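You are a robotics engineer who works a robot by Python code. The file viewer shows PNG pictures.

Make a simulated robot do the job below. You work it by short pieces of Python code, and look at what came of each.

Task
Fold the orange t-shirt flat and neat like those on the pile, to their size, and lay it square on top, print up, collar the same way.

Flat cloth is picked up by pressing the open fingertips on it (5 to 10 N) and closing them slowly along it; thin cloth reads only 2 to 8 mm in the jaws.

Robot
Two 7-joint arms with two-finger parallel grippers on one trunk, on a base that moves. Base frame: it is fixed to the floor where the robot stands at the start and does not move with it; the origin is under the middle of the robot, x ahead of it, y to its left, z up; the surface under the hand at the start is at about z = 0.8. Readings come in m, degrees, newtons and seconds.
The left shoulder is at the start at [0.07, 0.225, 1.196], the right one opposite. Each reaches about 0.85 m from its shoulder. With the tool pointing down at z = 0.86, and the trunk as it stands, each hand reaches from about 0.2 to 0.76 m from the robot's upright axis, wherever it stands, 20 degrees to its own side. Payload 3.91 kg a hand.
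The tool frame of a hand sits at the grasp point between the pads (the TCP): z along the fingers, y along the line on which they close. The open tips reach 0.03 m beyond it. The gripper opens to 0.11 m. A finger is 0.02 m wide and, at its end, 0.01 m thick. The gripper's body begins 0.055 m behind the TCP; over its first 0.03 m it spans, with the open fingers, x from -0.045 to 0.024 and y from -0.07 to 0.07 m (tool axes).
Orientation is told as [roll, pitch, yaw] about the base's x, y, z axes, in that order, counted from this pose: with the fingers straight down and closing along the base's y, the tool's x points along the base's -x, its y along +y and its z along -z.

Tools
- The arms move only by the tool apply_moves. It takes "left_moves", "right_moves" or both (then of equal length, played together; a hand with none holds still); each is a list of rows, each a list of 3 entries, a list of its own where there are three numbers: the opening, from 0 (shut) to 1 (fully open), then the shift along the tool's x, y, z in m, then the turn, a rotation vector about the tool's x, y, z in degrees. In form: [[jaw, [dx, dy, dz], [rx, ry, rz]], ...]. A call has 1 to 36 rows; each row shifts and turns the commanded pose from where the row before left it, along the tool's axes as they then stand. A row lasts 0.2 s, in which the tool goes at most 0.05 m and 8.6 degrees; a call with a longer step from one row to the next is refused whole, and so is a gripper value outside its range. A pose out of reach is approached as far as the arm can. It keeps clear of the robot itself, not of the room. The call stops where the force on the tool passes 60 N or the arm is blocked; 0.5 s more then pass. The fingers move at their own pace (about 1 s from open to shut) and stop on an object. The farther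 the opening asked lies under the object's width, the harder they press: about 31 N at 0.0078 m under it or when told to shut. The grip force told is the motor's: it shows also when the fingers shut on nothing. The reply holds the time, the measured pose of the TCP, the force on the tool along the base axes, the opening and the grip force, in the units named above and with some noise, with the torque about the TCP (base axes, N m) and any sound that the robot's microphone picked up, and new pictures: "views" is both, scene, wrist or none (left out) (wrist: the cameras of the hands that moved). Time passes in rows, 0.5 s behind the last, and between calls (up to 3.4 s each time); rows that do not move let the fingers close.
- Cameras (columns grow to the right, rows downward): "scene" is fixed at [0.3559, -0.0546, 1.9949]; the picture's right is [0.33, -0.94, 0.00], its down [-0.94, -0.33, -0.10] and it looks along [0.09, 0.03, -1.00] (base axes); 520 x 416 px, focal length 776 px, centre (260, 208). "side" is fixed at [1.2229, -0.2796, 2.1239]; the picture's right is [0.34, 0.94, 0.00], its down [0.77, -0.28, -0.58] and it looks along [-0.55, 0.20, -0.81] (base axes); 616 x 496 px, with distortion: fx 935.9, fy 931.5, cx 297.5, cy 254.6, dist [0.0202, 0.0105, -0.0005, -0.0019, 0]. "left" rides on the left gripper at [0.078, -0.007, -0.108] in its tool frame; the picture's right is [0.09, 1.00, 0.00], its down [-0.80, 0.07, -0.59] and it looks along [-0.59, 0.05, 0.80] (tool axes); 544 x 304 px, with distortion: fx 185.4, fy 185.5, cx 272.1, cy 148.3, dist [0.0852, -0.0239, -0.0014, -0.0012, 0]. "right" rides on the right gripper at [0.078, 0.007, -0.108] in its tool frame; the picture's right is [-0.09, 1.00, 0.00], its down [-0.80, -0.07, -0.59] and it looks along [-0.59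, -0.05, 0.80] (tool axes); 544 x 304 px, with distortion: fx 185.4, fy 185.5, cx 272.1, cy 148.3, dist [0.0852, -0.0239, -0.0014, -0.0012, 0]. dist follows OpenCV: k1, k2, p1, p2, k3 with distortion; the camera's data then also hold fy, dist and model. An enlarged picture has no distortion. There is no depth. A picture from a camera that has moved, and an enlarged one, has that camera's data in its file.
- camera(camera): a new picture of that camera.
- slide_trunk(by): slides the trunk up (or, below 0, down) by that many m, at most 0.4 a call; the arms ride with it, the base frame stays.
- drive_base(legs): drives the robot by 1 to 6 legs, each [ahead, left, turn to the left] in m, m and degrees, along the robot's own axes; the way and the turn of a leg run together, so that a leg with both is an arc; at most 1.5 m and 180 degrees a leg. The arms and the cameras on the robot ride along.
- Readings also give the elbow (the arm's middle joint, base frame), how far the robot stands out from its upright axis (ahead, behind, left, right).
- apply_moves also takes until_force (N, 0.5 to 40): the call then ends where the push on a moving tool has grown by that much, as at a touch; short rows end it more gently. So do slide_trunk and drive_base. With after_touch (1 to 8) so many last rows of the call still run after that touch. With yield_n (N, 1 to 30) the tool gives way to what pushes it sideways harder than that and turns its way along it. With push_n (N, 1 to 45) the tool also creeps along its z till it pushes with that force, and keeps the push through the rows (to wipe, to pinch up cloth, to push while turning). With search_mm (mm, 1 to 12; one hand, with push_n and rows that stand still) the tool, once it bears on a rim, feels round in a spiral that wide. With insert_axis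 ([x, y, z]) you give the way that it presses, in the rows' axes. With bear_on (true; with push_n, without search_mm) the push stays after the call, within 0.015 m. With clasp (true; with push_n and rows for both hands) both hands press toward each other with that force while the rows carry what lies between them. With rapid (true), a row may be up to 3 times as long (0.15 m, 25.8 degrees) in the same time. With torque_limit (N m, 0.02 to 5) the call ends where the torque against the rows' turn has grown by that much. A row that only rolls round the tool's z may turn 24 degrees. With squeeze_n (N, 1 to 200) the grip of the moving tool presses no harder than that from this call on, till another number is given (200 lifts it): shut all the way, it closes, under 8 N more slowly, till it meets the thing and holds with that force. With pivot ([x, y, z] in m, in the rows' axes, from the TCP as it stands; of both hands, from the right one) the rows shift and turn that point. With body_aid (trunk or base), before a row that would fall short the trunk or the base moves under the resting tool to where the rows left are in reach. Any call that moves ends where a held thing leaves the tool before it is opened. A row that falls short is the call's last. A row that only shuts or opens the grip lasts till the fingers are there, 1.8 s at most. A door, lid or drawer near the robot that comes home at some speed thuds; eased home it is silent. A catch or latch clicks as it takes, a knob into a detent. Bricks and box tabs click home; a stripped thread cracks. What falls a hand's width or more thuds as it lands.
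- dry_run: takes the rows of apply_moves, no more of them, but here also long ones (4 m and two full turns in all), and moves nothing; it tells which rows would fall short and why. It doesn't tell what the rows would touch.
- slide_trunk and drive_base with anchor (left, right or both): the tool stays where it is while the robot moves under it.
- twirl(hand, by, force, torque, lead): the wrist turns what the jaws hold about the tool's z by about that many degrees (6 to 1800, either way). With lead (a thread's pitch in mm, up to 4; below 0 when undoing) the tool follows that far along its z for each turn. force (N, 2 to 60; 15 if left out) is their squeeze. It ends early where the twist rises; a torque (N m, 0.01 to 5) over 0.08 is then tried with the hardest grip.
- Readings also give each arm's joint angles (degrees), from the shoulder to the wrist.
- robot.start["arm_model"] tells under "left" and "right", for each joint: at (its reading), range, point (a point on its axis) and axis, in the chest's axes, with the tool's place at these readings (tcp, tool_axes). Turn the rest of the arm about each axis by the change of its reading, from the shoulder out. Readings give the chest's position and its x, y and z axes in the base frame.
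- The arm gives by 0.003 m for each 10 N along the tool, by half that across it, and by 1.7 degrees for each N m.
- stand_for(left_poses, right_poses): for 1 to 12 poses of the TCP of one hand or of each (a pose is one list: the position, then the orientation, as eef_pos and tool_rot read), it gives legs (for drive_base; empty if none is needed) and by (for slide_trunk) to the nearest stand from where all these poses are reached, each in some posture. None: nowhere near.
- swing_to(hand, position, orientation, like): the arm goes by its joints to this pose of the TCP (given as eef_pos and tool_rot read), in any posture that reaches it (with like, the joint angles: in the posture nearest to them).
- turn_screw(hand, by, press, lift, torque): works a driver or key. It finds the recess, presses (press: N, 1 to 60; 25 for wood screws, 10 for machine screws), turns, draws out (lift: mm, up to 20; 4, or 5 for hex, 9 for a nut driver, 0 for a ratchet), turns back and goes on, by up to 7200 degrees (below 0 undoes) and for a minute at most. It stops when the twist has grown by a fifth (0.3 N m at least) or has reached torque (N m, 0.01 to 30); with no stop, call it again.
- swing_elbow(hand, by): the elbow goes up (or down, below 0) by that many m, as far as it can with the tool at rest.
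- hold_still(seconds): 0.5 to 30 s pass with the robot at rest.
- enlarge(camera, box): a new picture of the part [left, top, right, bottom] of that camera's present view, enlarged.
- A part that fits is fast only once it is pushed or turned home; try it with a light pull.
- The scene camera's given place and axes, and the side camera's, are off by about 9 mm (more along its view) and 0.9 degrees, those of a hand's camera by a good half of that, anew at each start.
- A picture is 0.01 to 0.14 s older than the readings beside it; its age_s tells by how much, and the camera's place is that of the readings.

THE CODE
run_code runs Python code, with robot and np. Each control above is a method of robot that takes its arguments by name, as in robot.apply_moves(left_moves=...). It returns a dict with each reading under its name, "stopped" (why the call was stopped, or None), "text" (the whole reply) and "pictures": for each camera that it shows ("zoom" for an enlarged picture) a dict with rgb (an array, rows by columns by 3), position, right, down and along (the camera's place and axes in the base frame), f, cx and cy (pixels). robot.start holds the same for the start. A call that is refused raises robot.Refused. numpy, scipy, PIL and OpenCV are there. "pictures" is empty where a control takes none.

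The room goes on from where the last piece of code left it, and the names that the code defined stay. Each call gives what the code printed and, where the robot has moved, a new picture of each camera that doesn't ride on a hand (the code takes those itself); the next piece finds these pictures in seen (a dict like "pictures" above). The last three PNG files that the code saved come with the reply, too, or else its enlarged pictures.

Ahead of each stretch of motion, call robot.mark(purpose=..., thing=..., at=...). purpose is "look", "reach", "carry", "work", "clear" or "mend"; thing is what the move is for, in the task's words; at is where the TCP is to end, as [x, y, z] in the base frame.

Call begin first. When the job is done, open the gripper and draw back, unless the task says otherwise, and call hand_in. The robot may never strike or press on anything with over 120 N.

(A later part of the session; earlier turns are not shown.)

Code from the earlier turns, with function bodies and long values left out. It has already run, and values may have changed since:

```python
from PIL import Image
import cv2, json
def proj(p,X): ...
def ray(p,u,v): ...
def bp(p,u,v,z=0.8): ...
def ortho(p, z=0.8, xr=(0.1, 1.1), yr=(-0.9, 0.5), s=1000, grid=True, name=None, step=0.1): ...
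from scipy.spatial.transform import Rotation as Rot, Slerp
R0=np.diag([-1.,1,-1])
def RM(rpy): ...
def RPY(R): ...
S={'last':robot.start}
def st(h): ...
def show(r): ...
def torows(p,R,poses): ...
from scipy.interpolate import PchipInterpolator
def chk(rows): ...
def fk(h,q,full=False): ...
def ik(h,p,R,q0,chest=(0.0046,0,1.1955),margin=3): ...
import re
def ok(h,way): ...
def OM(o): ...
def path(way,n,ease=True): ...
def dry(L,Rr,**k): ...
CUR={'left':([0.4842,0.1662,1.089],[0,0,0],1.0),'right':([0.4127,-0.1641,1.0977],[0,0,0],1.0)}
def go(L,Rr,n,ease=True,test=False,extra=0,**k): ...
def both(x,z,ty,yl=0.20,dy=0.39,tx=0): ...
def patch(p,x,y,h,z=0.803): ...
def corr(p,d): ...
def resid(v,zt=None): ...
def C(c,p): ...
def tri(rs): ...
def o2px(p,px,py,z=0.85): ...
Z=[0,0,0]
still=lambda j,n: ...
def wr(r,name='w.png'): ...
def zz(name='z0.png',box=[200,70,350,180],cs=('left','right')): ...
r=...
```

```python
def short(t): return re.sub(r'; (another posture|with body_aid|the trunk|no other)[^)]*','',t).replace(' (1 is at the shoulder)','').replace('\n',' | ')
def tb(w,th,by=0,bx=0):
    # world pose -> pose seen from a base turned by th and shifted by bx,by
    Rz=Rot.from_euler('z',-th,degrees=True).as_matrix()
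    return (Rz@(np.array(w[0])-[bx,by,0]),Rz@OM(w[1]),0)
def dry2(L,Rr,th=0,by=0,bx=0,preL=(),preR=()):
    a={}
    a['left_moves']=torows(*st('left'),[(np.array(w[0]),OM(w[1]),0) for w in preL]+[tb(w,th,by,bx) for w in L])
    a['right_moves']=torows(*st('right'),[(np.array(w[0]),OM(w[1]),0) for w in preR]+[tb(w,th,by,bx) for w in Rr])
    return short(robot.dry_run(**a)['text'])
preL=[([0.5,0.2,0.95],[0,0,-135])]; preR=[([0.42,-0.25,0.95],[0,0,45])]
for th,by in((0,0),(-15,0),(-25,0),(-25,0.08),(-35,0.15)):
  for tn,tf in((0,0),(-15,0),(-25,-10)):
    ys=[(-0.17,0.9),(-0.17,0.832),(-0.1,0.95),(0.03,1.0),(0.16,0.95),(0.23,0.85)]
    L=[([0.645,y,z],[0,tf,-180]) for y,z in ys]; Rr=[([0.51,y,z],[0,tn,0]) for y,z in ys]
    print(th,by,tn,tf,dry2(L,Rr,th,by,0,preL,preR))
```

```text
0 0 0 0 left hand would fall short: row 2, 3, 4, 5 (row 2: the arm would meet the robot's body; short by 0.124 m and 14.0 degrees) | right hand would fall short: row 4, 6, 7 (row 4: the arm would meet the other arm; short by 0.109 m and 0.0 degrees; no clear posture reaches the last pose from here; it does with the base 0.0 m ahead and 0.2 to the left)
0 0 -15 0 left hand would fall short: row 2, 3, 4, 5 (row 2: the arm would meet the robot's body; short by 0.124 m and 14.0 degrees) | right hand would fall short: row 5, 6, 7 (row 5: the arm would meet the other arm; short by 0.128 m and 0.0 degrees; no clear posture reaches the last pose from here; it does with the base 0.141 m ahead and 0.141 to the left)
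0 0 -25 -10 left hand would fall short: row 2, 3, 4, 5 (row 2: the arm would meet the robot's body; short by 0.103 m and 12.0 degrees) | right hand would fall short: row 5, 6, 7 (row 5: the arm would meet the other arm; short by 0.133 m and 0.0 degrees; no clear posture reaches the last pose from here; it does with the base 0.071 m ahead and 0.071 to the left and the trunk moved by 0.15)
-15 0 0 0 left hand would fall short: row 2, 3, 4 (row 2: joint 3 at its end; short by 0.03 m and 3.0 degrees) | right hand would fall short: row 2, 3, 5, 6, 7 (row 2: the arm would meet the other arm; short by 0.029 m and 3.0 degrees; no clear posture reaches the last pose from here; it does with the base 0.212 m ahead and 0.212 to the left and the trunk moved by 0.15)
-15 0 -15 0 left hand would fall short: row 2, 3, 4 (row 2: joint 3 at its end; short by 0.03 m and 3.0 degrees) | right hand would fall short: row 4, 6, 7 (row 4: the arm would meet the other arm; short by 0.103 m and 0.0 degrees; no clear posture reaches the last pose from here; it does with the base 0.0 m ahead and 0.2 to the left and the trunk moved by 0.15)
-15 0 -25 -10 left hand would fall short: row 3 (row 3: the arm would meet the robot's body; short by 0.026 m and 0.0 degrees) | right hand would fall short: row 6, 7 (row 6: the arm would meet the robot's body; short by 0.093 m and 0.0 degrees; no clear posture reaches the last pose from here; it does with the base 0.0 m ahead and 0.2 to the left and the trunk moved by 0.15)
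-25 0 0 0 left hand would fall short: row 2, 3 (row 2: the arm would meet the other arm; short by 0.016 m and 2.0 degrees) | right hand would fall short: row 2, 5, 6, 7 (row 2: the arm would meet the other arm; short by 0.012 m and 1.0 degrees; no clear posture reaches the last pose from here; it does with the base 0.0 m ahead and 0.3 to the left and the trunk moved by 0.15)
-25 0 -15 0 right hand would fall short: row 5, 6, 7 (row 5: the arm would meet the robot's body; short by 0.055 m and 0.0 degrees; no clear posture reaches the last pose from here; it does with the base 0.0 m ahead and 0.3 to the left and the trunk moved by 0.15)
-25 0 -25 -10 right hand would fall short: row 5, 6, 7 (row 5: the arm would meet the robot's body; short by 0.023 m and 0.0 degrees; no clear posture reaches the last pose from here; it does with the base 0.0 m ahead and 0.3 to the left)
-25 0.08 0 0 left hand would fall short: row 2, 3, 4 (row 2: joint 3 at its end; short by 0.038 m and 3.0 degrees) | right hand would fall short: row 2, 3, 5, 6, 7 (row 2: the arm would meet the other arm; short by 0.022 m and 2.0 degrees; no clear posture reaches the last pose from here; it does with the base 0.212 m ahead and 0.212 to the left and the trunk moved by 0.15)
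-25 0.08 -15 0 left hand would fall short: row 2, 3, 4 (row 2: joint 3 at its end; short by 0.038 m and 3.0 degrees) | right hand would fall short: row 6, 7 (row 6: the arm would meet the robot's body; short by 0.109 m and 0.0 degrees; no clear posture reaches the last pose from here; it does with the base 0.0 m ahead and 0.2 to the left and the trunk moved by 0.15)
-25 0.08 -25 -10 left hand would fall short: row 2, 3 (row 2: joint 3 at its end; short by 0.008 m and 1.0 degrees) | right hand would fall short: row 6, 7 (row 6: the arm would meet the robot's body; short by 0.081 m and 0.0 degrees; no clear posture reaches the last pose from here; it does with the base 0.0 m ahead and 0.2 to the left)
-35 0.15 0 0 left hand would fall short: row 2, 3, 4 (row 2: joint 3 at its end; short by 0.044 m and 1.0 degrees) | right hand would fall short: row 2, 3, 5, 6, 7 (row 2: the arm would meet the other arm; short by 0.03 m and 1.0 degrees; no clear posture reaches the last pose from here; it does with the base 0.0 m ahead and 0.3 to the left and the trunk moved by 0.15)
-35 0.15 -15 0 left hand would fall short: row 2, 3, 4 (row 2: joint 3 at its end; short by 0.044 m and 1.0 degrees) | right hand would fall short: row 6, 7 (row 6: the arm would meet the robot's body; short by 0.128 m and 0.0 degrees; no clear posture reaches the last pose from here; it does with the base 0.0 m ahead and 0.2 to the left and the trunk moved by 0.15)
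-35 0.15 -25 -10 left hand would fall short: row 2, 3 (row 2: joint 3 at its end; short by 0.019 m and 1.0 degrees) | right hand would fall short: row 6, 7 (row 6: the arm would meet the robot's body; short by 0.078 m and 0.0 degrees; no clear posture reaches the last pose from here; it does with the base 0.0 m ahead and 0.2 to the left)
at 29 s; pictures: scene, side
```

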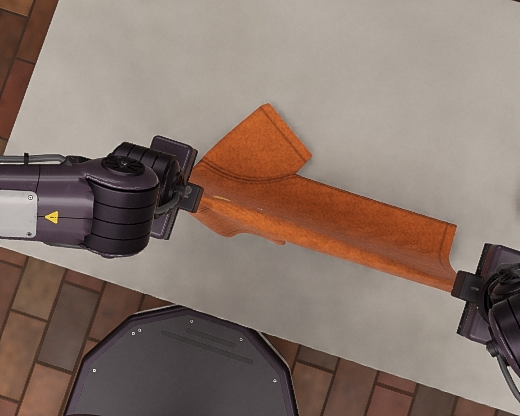

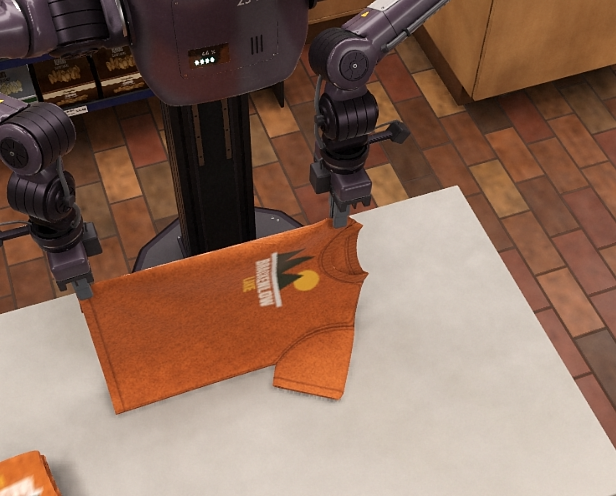

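```python
def frame(phi):
    c,s=np.cos(np.radians(phi)),np.sin(np.radians(phi)); return np.array([c,s,0]),np.array([-s,c,0])
def dry3(L,Rr):
    a={'left_moves':torows(*st('left'),[(p,R,0) for p,R in L]),'right_moves':torows(*st('right'),[(p,R,0) for p,R in Rr])}
    return short(robot.dry_run(**a)['text'])
def RZ(a): return Rot.from_euler('z',a,degrees=True).as_matrix()
for phi in(0,-20,-30,-40):
  for cx in(0.46,0.52):
    out=[]
    for cy in(-0.1,-0.05,0,0.05,0.1,0.15):
        eu,ev=frame(phi); c=np.array([cx,cy,0])
        L=[(np.array([0.42,0.2,0.95]),OM([0,0,-60]))]+[(c-0.068*eu+[0,0,z],RZ(phi)@OM([0,-10,0])) for z in(0.9,0.832,1.07)]
        Rr=[(np.array([0.55,-0.25,0.95]),OM([0,0,120]))]+[(c+0.068*eu+[0,0,z],RZ(phi)@OM([0,5,180])) for z in(0.9,0.832,1.07)]
        t=dry3(L,Rr); out.append('ok' if 'every' in t else ' '.join(re.findall(r'(left|right) hand would fall short: row ([\d, ]+)',t)[0]))
    print(phi,cx,out)
```

```text
0 0.46 ['left 2, 3, 4 ', 'left 2, 3, 4 ', 'left 2, 3, 4 ', 'left 2, 3, 4 ', 'left 2, 4 ', 'right 2, 3, 4 ']
0 0.52 ['left 2, 4 ', 'left 2, 4 ', 'left 4 ', 'left 4 ', 'left 4 ', 'right 2, 3, 4 ']
-20 0.46 ['ok', 'ok', 'ok', 'ok', 'ok', 'right 2, 3, 4 ']
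-20 0.52 ['ok', 'ok', 'ok', 'ok', 'right 2, 3, 4 ', 'right 2, 3, 4 ']
-30 0.46 ['ok', 'ok', 'ok', 'ok', 'ok', 'right 3, 4 ']
-30 0.52 ['ok', 'ok', 'ok', 'ok', 'right 3, 4 ', 'right 2, 3, 4 ']
-40 0.46 ['ok', 'ok', 'ok', 'ok', 'ok', 'ok']
-40 0.52 ['ok', 'ok', 'ok', 'ok', 'ok', 'right 2, 3, 4 ']
at 29 s; pictures: scene, side
```

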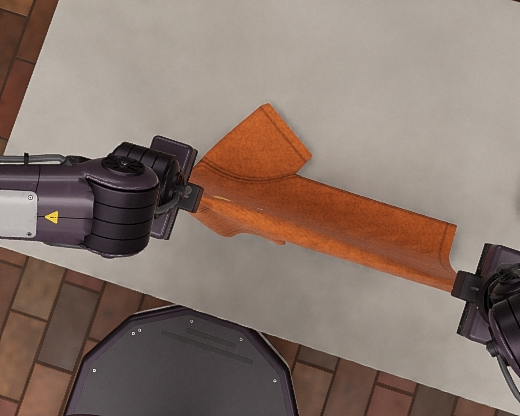

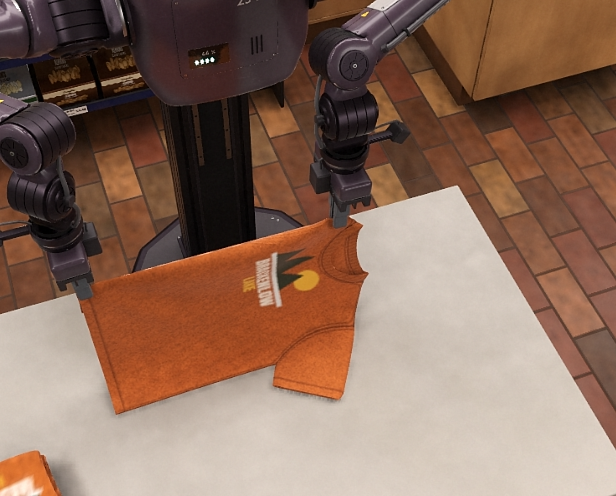

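```python
def O3(R):
    a=Rot.from_matrix(R@R0).as_euler('XYZ',degrees=True); return a
def near_yaw(a,ref):
    a=np.array(a,float); a[2]+=360*np.round((ref-a[2])/360); return list(a)
def pair(u,h,lean,tx=0,j=0,M=None,phi=None,du=0,dh=0,gap=0.392):
    M=MM if M is None else M; phi=PHI if phi is None else phi
    eu,ev=frame(phi); out=[]
    for vv,yaw,sg in((0.18,-90,-1),(0.18-gap,90,1)):
        R=RZ(phi)@OM([sg*tx,lean,yaw]); tip=np.array([M[0],M[1],0.8])+(u-sg*du)*eu+vv*ev+[0,0,h-sg*dh]
        out.append((list(tip-0.03*R[:,2]),near_yaw(O3(R),yaw+phi),j))
    return out
for PHI in(-20,-25):
  for MM in((0.54,-0.02),(0.56,-0.02),(0.56,0.02),(0.58,0.0)):
    seq=[pair(-0.12,0.355,-12,5),pair(-0.06,0.32,-12,3),pair(0.10,0.17,-20),pair(0.0,0.09,-25),pair(-0.075,0.008,-30),pair(-0.12,0.05,-25)]
    print(PHI,MM,short(dry([s[0] for s in seq],[s[1] for s in seq])))
```

```text
-20 (0.54, -0.02) every row is in reach
-20 (0.56, -0.02) every row is in reach
-20 (0.56, 0.02) every row is in reach
-20 (0.58, 0.0) every row is in reach
-25 (0.54, -0.02) every row is in reach
-25 (0.56, -0.02) every row is in reach
-25 (0.56, 0.02) every row is in reach
-25 (0.58, 0.0) every row is in reach
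at 29 s; pictures: scene, side
```

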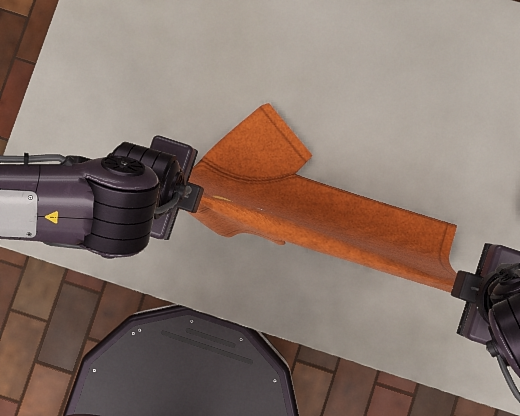

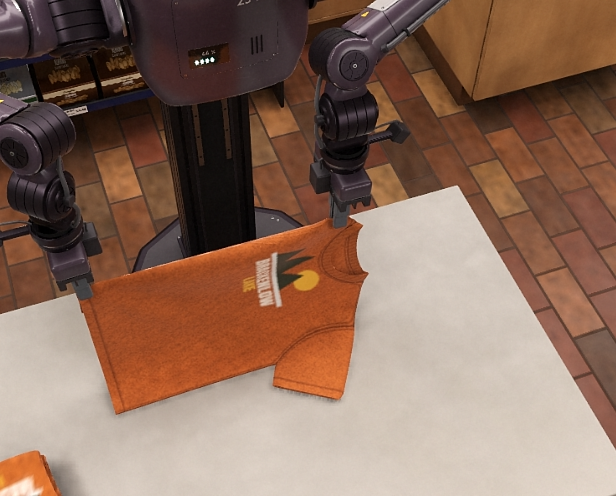

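```python
PHI=-25; MM=(0.55,-0.02)
def W(u,h,lean,tx=0,j=0,gap=0.392,phi=None):
    eu,ev=frame(PHI); N=np.array([MM[0],MM[1],0])+u*eu
    return [N[0],N[1],PHI if phi is None else phi,h,lean,tx,gap,j]
def wposes(w): return pair(0,w[3],w[4],w[5],w[7],M=w[:2],phi=w[2],gap=w[6])
def gop(ws,n,ease=True,test=False,extra=0,fn=None,**k):
    fn=fn or wposes
    A=np.array([S['w']]+list(ws),float)
    PP=[fn(a) for a in A]
    d=np.array([max(max(np.linalg.norm(np.array(PP[i+1][h][0])-PP[i][h][0]),np.linalg.norm(np.array(PP[i+1][h][1])-PP[i][h][1])*0.05/8.6*0.7) for h in(0,1)) for i in range(len(A)-1)])+1e-6
    f=PchipInterpolator(np.r_[0,np.cumsum(d)]/d.sum(),A)
    v=np.minimum(1,np.minimum(np.arange(n)+1,n-np.arange(n))/2.5) if ease else np.ones(n)
    B=f(np.clip(np.cumsum(v)/v.sum(),0,1)); B=list(B)+[B[-1]]*extra
    a={}
    for i,h in enumerate(('left','right')):
        a[h+'_moves']=torows(*st(h),[(fn(b)[i][0],OM(fn(b)[i][1]),fn(b)[i][2]) for b in B])
    print({h:np.round(chk(v),3) for h,v in a.items()})
    t=robot.dry_run(**a)['text']; print(t)
    if test or 'every row' not in t: return None
    r=robot.apply_moves(**a,**k); show(r); S['w']=list(A[-1])
    CUR['left'],CUR['right']=fn(A[-1]); print('aim',np.round(CUR['left'][0],4),np.round(CUR['right'][0],4))
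    return r
S['w']=[0.423,-0.1036,0.3,0.197,-4,3,0.389,0]
print(wposes(S['w']))
tgt=W(-0.125,0.355,-12,4)
robot.mark(purpose='carry',thing='orange t-shirt, hung from its fold line',at=wposes(tgt)[0][0])
r=gop([[0.425,-0.075,-5,0.30,-9,4,0.391,0],tgt],16,extra=2,views='wrist'); wr(r)
```

```text
[([np.float64(0.4199566601345749), np.float64(0.07795280791802577), np.float64(1.0268859077019659)], [np.float64(-2.979009351609944), np.float64(-4.015645944443001), np.float64(-89.69967382515641)], 0), ([np.float64(0.4220098517641577), np.float64(-0.3141743249356131), np.float64(1.0268859077019659)], [np.float64(3.0209077492659517), np.float64(-3.9842445158850097), np.float64(90.30031466542492)], 0)]
{'left_moves': array([0.021, 2.955]), 'right_moves': array([0.022, 2.987])}
every row is in reach
t 33.6 stopped None
left [0.5076, 0.2002, 1.1844] [12.0, -3.9, -114.9] F [0.0, 1.8, -0.9] w 0.0044 g 5.3 q [148.4, 37.6, -126.5, 96.2, -75.5, 41.6, 29.7]
right [0.3404, -0.1576, 1.1833] [-12.0, -3.7, 64.7] F [1.1, -0.9, -1.1] w 0.0036 g 27.5 q [165.4, 42.2, -114.5, 131.2, -78.4, 46.6, 108.4]
aim [0.508  0.2005 1.1843] [ 0.3406 -0.1585  1.1843]
at 34 s; pictures: scene, side, w.png
```

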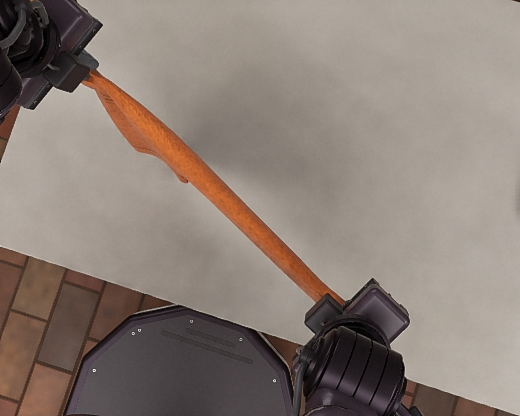

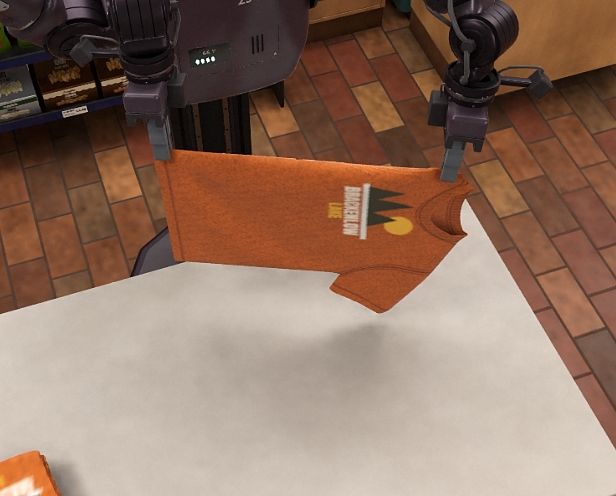

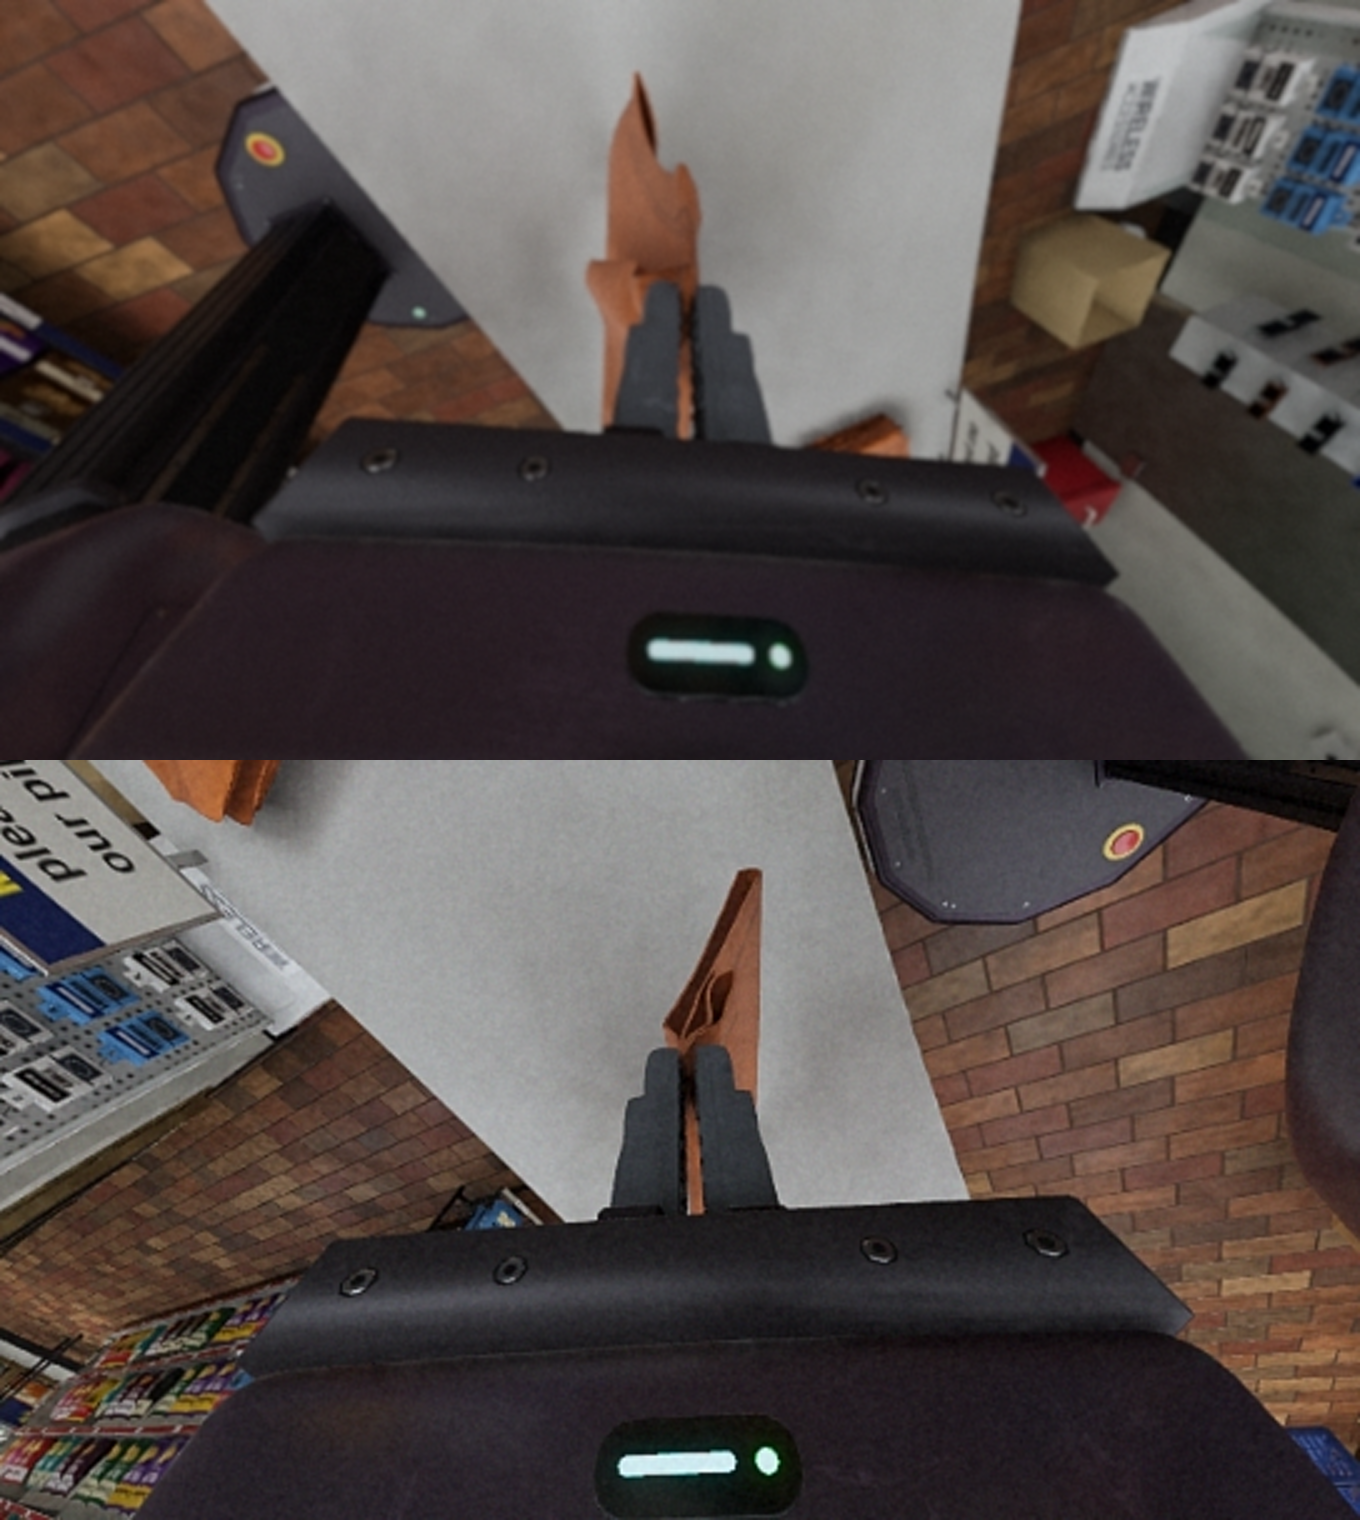

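```python
def plane(p,O,ex,ey,xr,yr,s=2000,step=0.05,grid=True):
    # picture right = ex, picture up = ey
    xs=np.arange(xr[0],xr[1],1/s); ys=np.arange(yr[1],yr[0],-1/s)
    X,Y=np.meshgrid(xs,ys)
    uv=proj(p,np.array(O)+X[...,None]*ex+Y[...,None]*ey).astype(np.float32)
    im=cv2.remap(p['rgb'],uv[...,0],uv[...,1],cv2.INTER_CUBIC)
    if grid:
        ov=im.copy()
        gx=np.arange(np.ceil(xr[0]/step)*step,xr[1],step); gy=np.arange(np.ceil(yr[0]/step)*step,yr[1],step)
        for x in gx: c=int(round((x-xr[0])*s)); cv2.line(ov,(c,0),(c,im.shape[0]),(0,255,255),1)
        for y in gy: c=int(round((yr[1]-y)*s)); cv2.line(ov,(0,c),(im.shape[1],c),(0,255,255),1)
        im=cv2.addWeighted(im,0.6,ov,0.4,0)
        for x in gx: cv2.putText(im,'%.2f'%x,(int(round((x-xr[0])*s))+2,12),0,0.45,(0,0,255),1)
        for y in gy: cv2.putText(im,'%.2f'%y,(2,int(round((yr[1]-y)*s))-2),0,0.45,(0,0,255),1)
    return im
eu,ev=frame(PHI); M3=np.array([MM[0],MM[1],0.8]); ez=np.array([0,0,1.])
zs=robot.enlarge(camera='side',box=[140,110,500,340])['pictures']['zoom']
Image.fromarray(plane(C('side',zs),M3-0.125*eu,ev,ez,(-0.27,0.27),(-0.04,0.4))).save('o1.png')
zz(box=[190,15,370,150])
```

```text
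at 34 s; pictures: o1.png, z0.png
```

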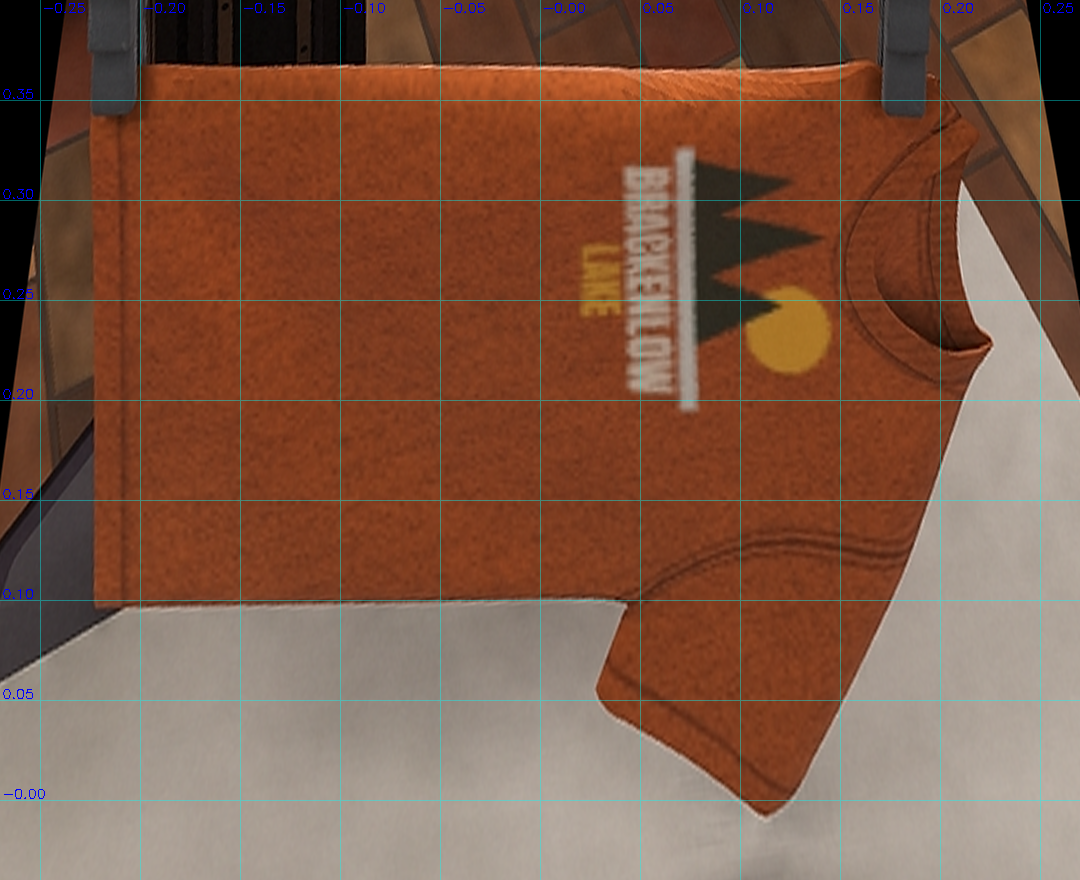

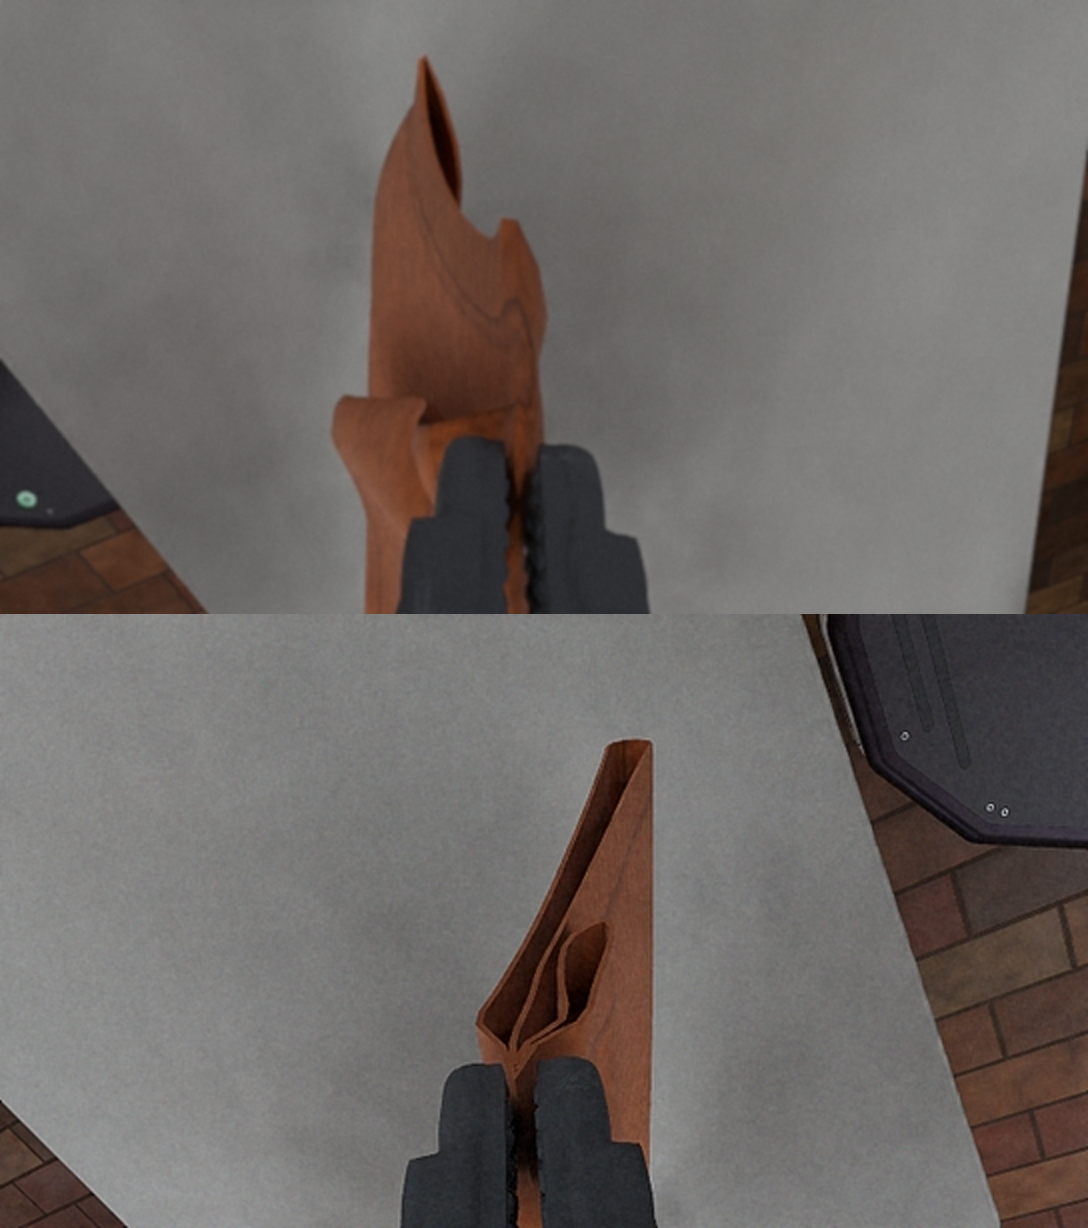

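```python
ws=[W(-0.095,0.335,-12,3),W(-0.035,0.30,-13,2),W(0.015,0.255,-14,1),W(0.05,0.233,-16),W(0.085,0.198,-18),W(0.105,0.175,-19)]
robot.mark(purpose='work',thing='fold the far side of the orange t-shirt under',at=wposes(ws[-1])[0][0])
r=gop(ws,24,extra=1,views='wrist'); wr(r)
def top(c,p,z=0.803,ur=(-0.2,0.2),vr=(-0.28,0.28),s=2000):
    return plane(C(c,p),[MM[0],MM[1],z],-ev,eu,(-vr[1],-vr[0]),ur,s)
def fixed(ur=(-0.17,0.17),z=0.803,name='o1.png'):
    out=[]
    for c in('scene','side'):
        p=robot.camera(camera=c)['pictures'][c]
        uv=proj(C(c,p),np.array([M3+a*eu+b*ev for a in ur for b in(-0.28,0.28)]))
        H,Wd=p['rgb'].shape[:2]
        box=[int(max(0,uv[:,0].min())),int(max(0,uv[:,1].min())),int(min(Wd,uv[:,0].max())),int(min(H,uv[:,1].max()))]
        zp=robot.enlarge(camera=c,box=box)['pictures']['zoom']; S[c]=zp
        out.append(top(c,zp,z,ur))
    Image.fromarray(np.vstack(out)).save(name)
fixed()
```

```text
{'left_moves': array([0.013, 0.833]), 'right_moves': array([0.013, 0.833])}
every row is in reach
t 39.7 stopped None
left [0.7121, 0.1032, 1.0032] [19.0, -0.1, -115.1] F [-0.1, -0.7, -0.1] w 0.0044 g 4.9 q [109.6, 8.6, -126.1, 50.8, -55.3, 28.7, 26.5]
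right [0.548, -0.251, 1.0036] [-19.2, -0.2, 65.0] F [-1.1, -1.8, -1.3] w 0.0036 g 27.9 q [128.6, 40.1, -130.4, 104.1, -67.4, 5.1, 83.6]
aim [0.7124 0.1029 1.0034] [ 0.5467 -0.2524  1.0034]
at 40 s; pictures: scene, side, w.png, o1.png
```

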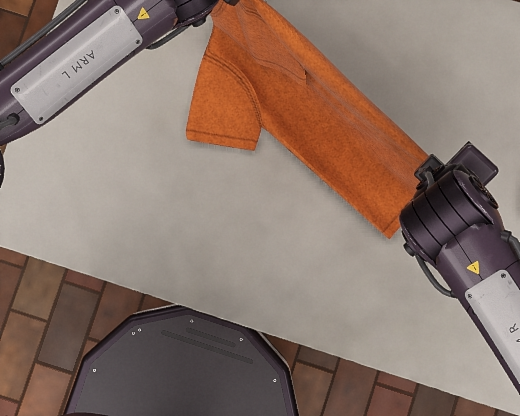

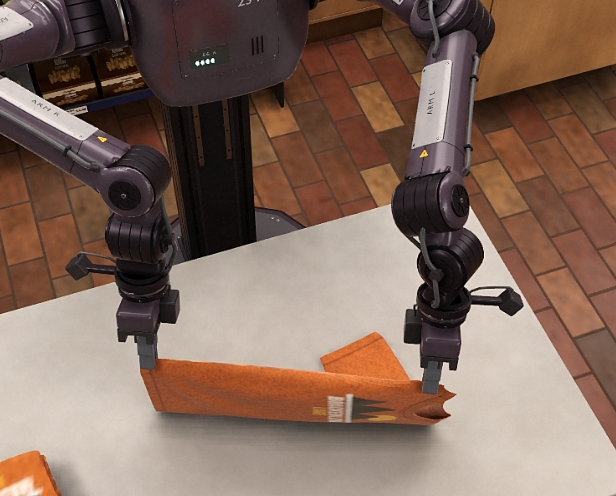

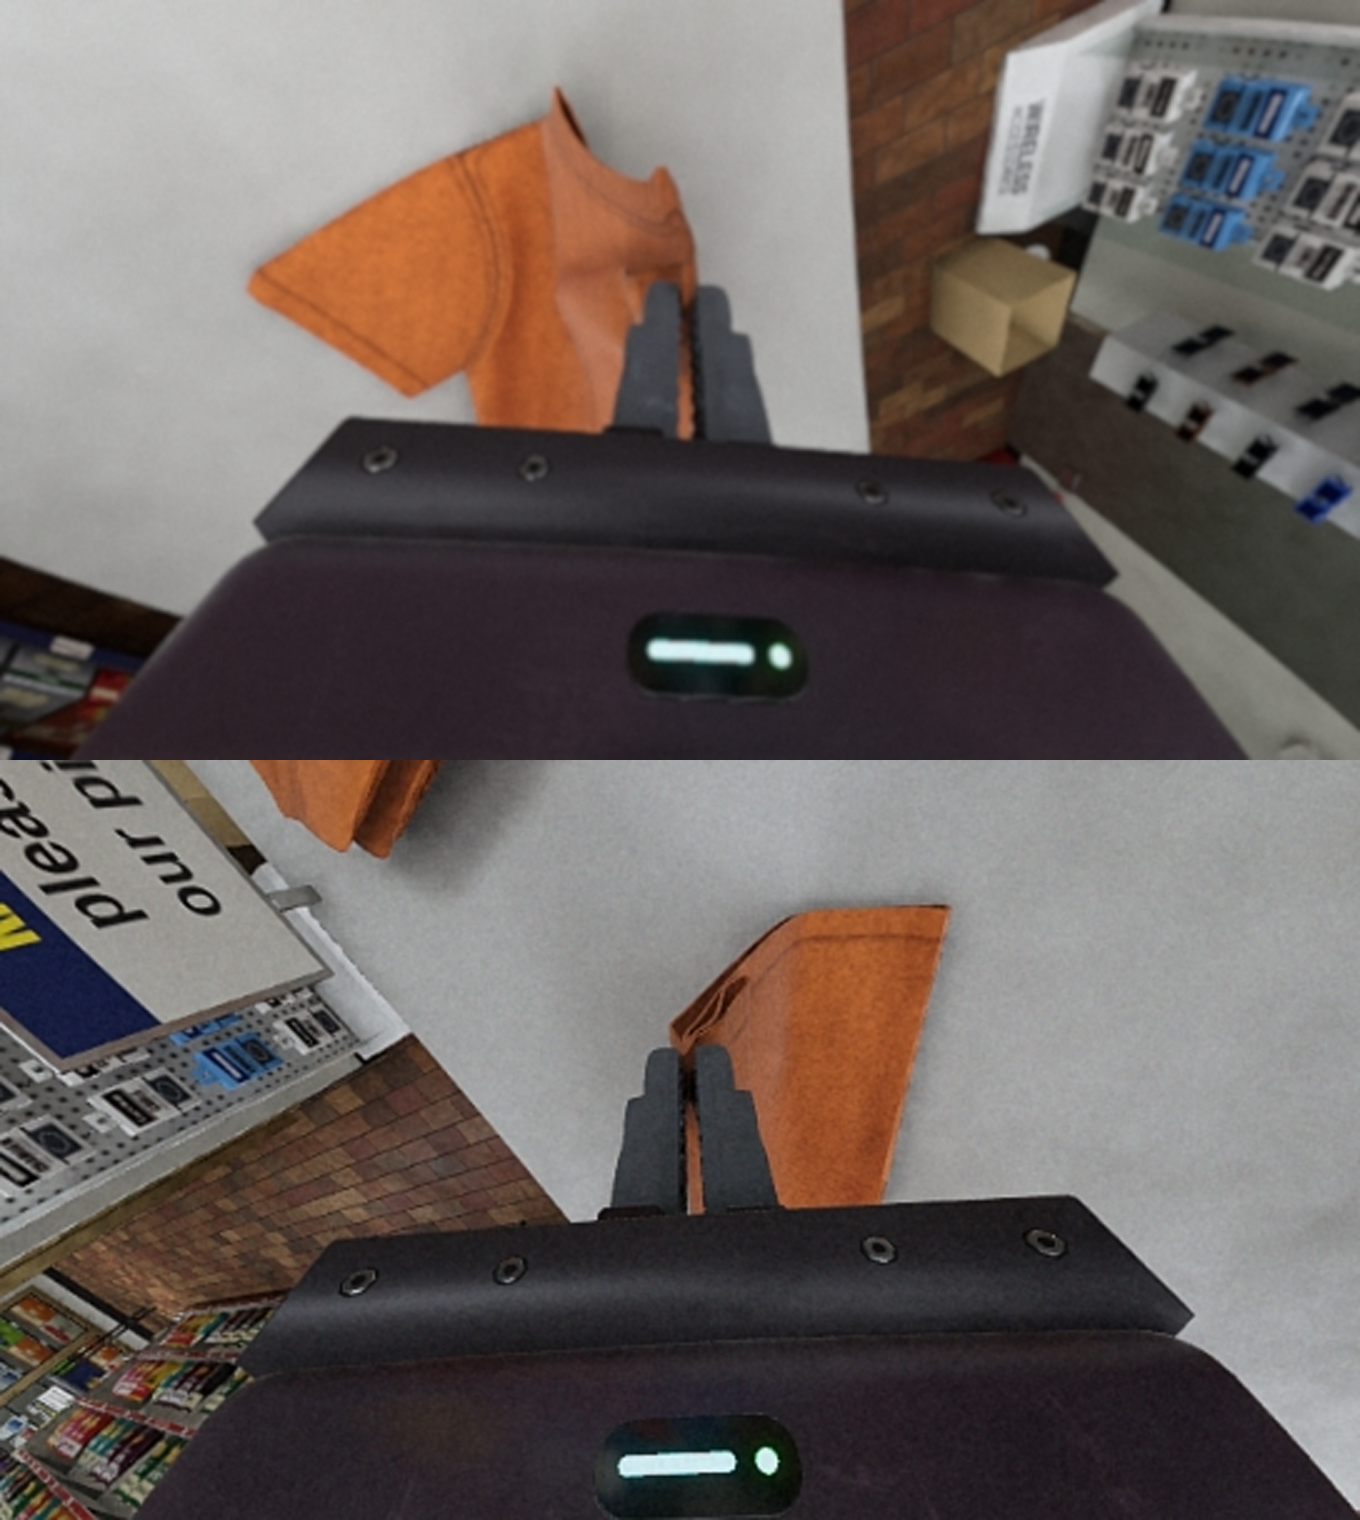

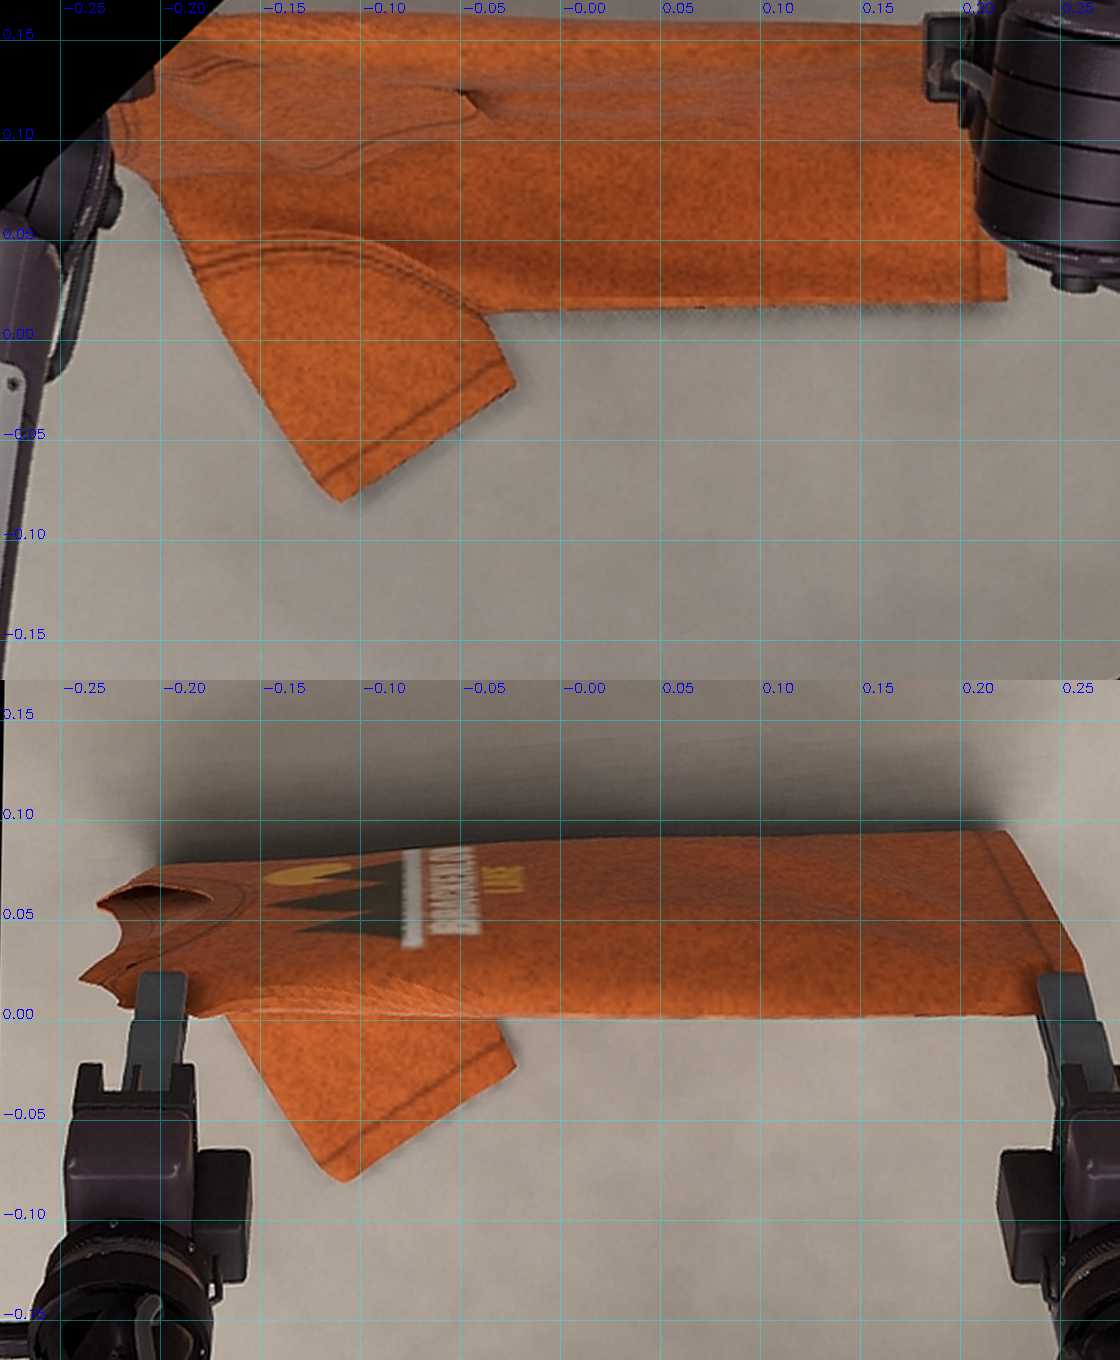

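```python
a=robot.enlarge(camera='left',box=[180,30,320,180])['pictures']['zoom']
b=robot.enlarge(camera='scene',box=[200,0,330,110])['pictures']['zoom']
print(a['rgb'].shape,b['rgb'].shape)
Image.fromarray(cv2.resize(a['rgb'],None,fx=2.5,fy=2.5,interpolation=cv2.INTER_CUBIC)).save('z0.png')
Image.fromarray(cv2.resize(b['rgb'],None,fx=2.5,fy=2.5,interpolation=cv2.INTER_CUBIC)).save('z1.png')
ZA,ZB=a,b
```

```text
(307, 544, 3) (416, 520, 3)
at 40 s; pictures: z0.png, z1.png
```

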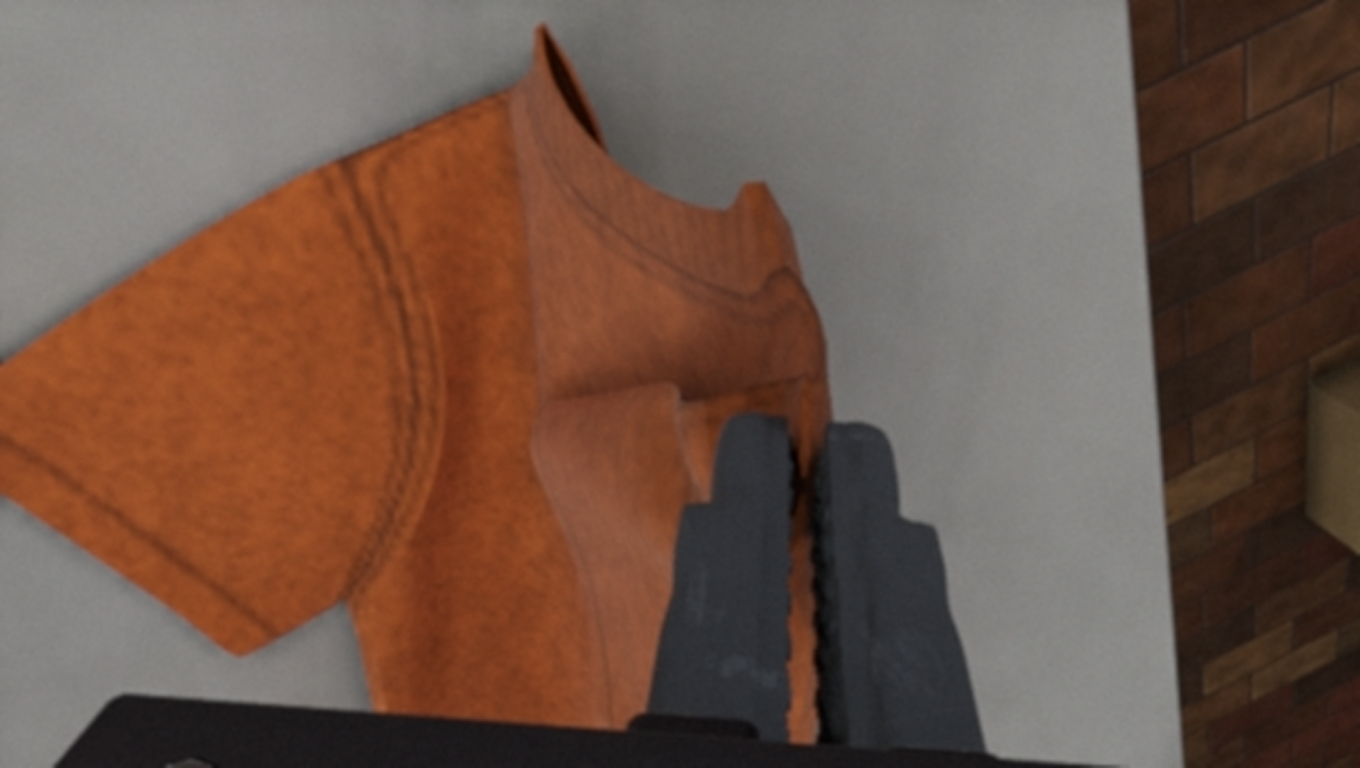

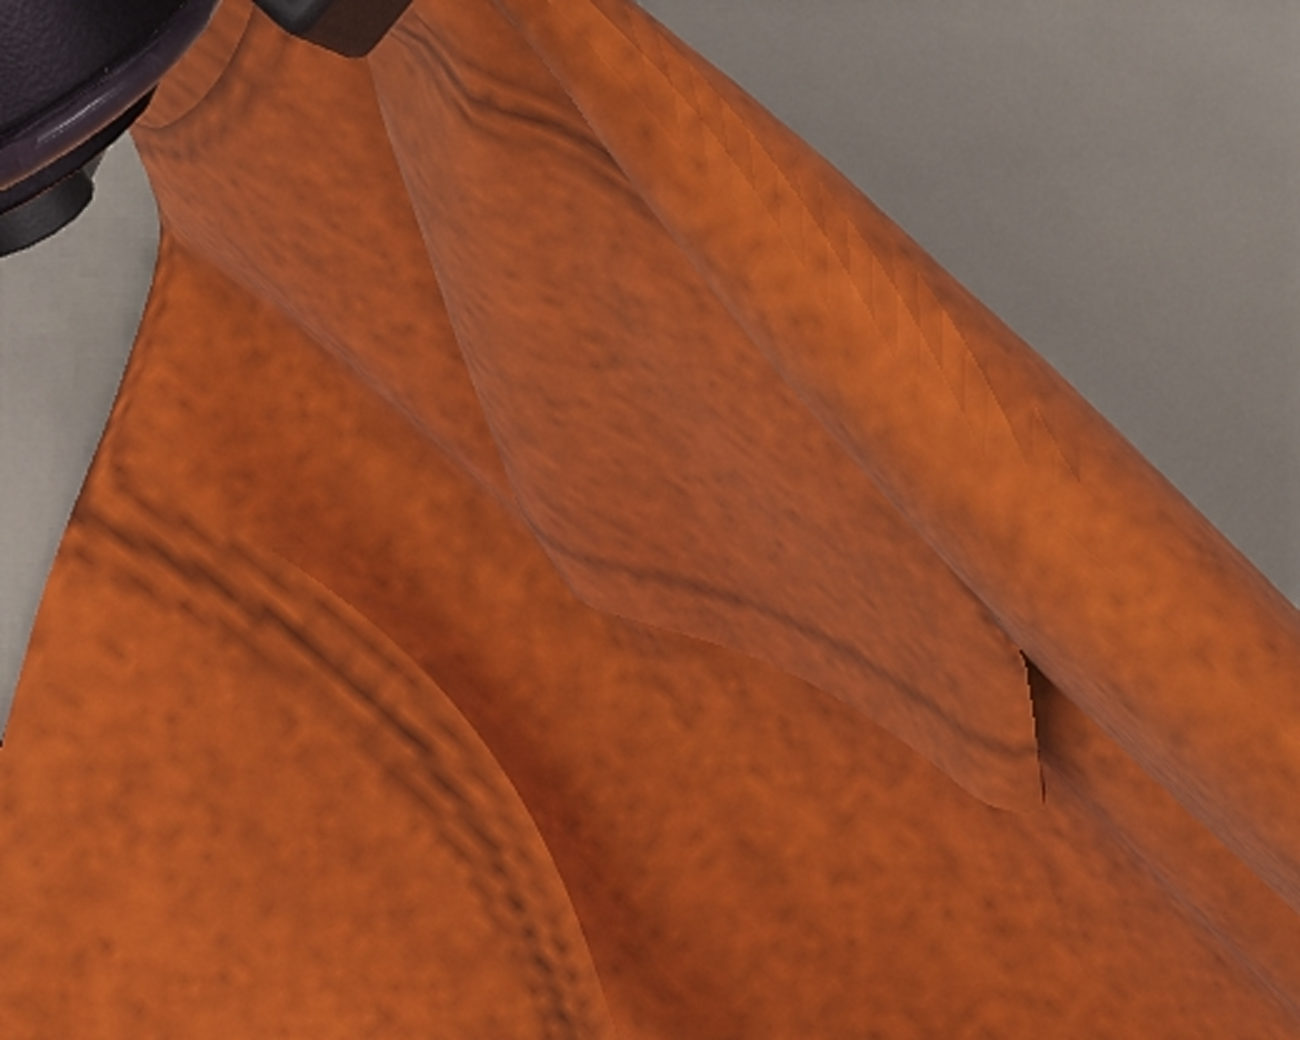

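```python
X,e=tri([(C('left',ZA),(535/2.5,455/2.5)),(C('scene',ZB),(590/2.5,603/2.5))]); print((X-M3)@eu,(X-M3)@ev,X[2]-0.8,e)
p_=PHI+1.2
ws=[W(0.096,0.161,-19),W(0.072,0.150,-20,phi=PHI+.3),W(0.043,0.129,-21,phi=PHI+.6),W(0.014,0.100,-23,phi=PHI+.9),W(-0.010,0.069,-25,phi=p_),W(-0.033,0.055,-26,phi=p_)]
robot.mark(purpose='work',thing='lay the front of the orange t-shirt over its flaps',at=wposes(ws[-1])[0][0])
r=gop(ws,18,extra=1,views='wrist'); wr(r); fixed()
```

```text
0.07741317629794932 0.10553722084176051 0.028976333169126733 [np.float64(0.00023158290335984378), np.float64(0.00023158290335977084)]
{'left_moves': array([0.012, 0.614]), 'right_moves': array([0.012, 0.614])}
every row is in reach
t 44.7 stopped None
left [0.5807, 0.1627, 0.8817] [26.0, 0.1, -113.7] F [-0.3, -1.0, 0.1] w 0.0044 g 4.4 q [103.2, 41.0, -122.5, 98.0, -43.1, -7.5, 31.7]
right [0.4223, -0.195, 0.8818] [-25.7, 0.0, 66.4] F [0.7, -0.2, -1.6] w 0.0036 g 27.8 q [110.3, 37.7, -128.2, 127.8, -68.8, -26.8, 110.0]
aim [0.5807 0.1639 0.882 ] [ 0.4225 -0.1947  0.882 ]
at 45 s; pictures: scene, side, w.png, o1.png
```

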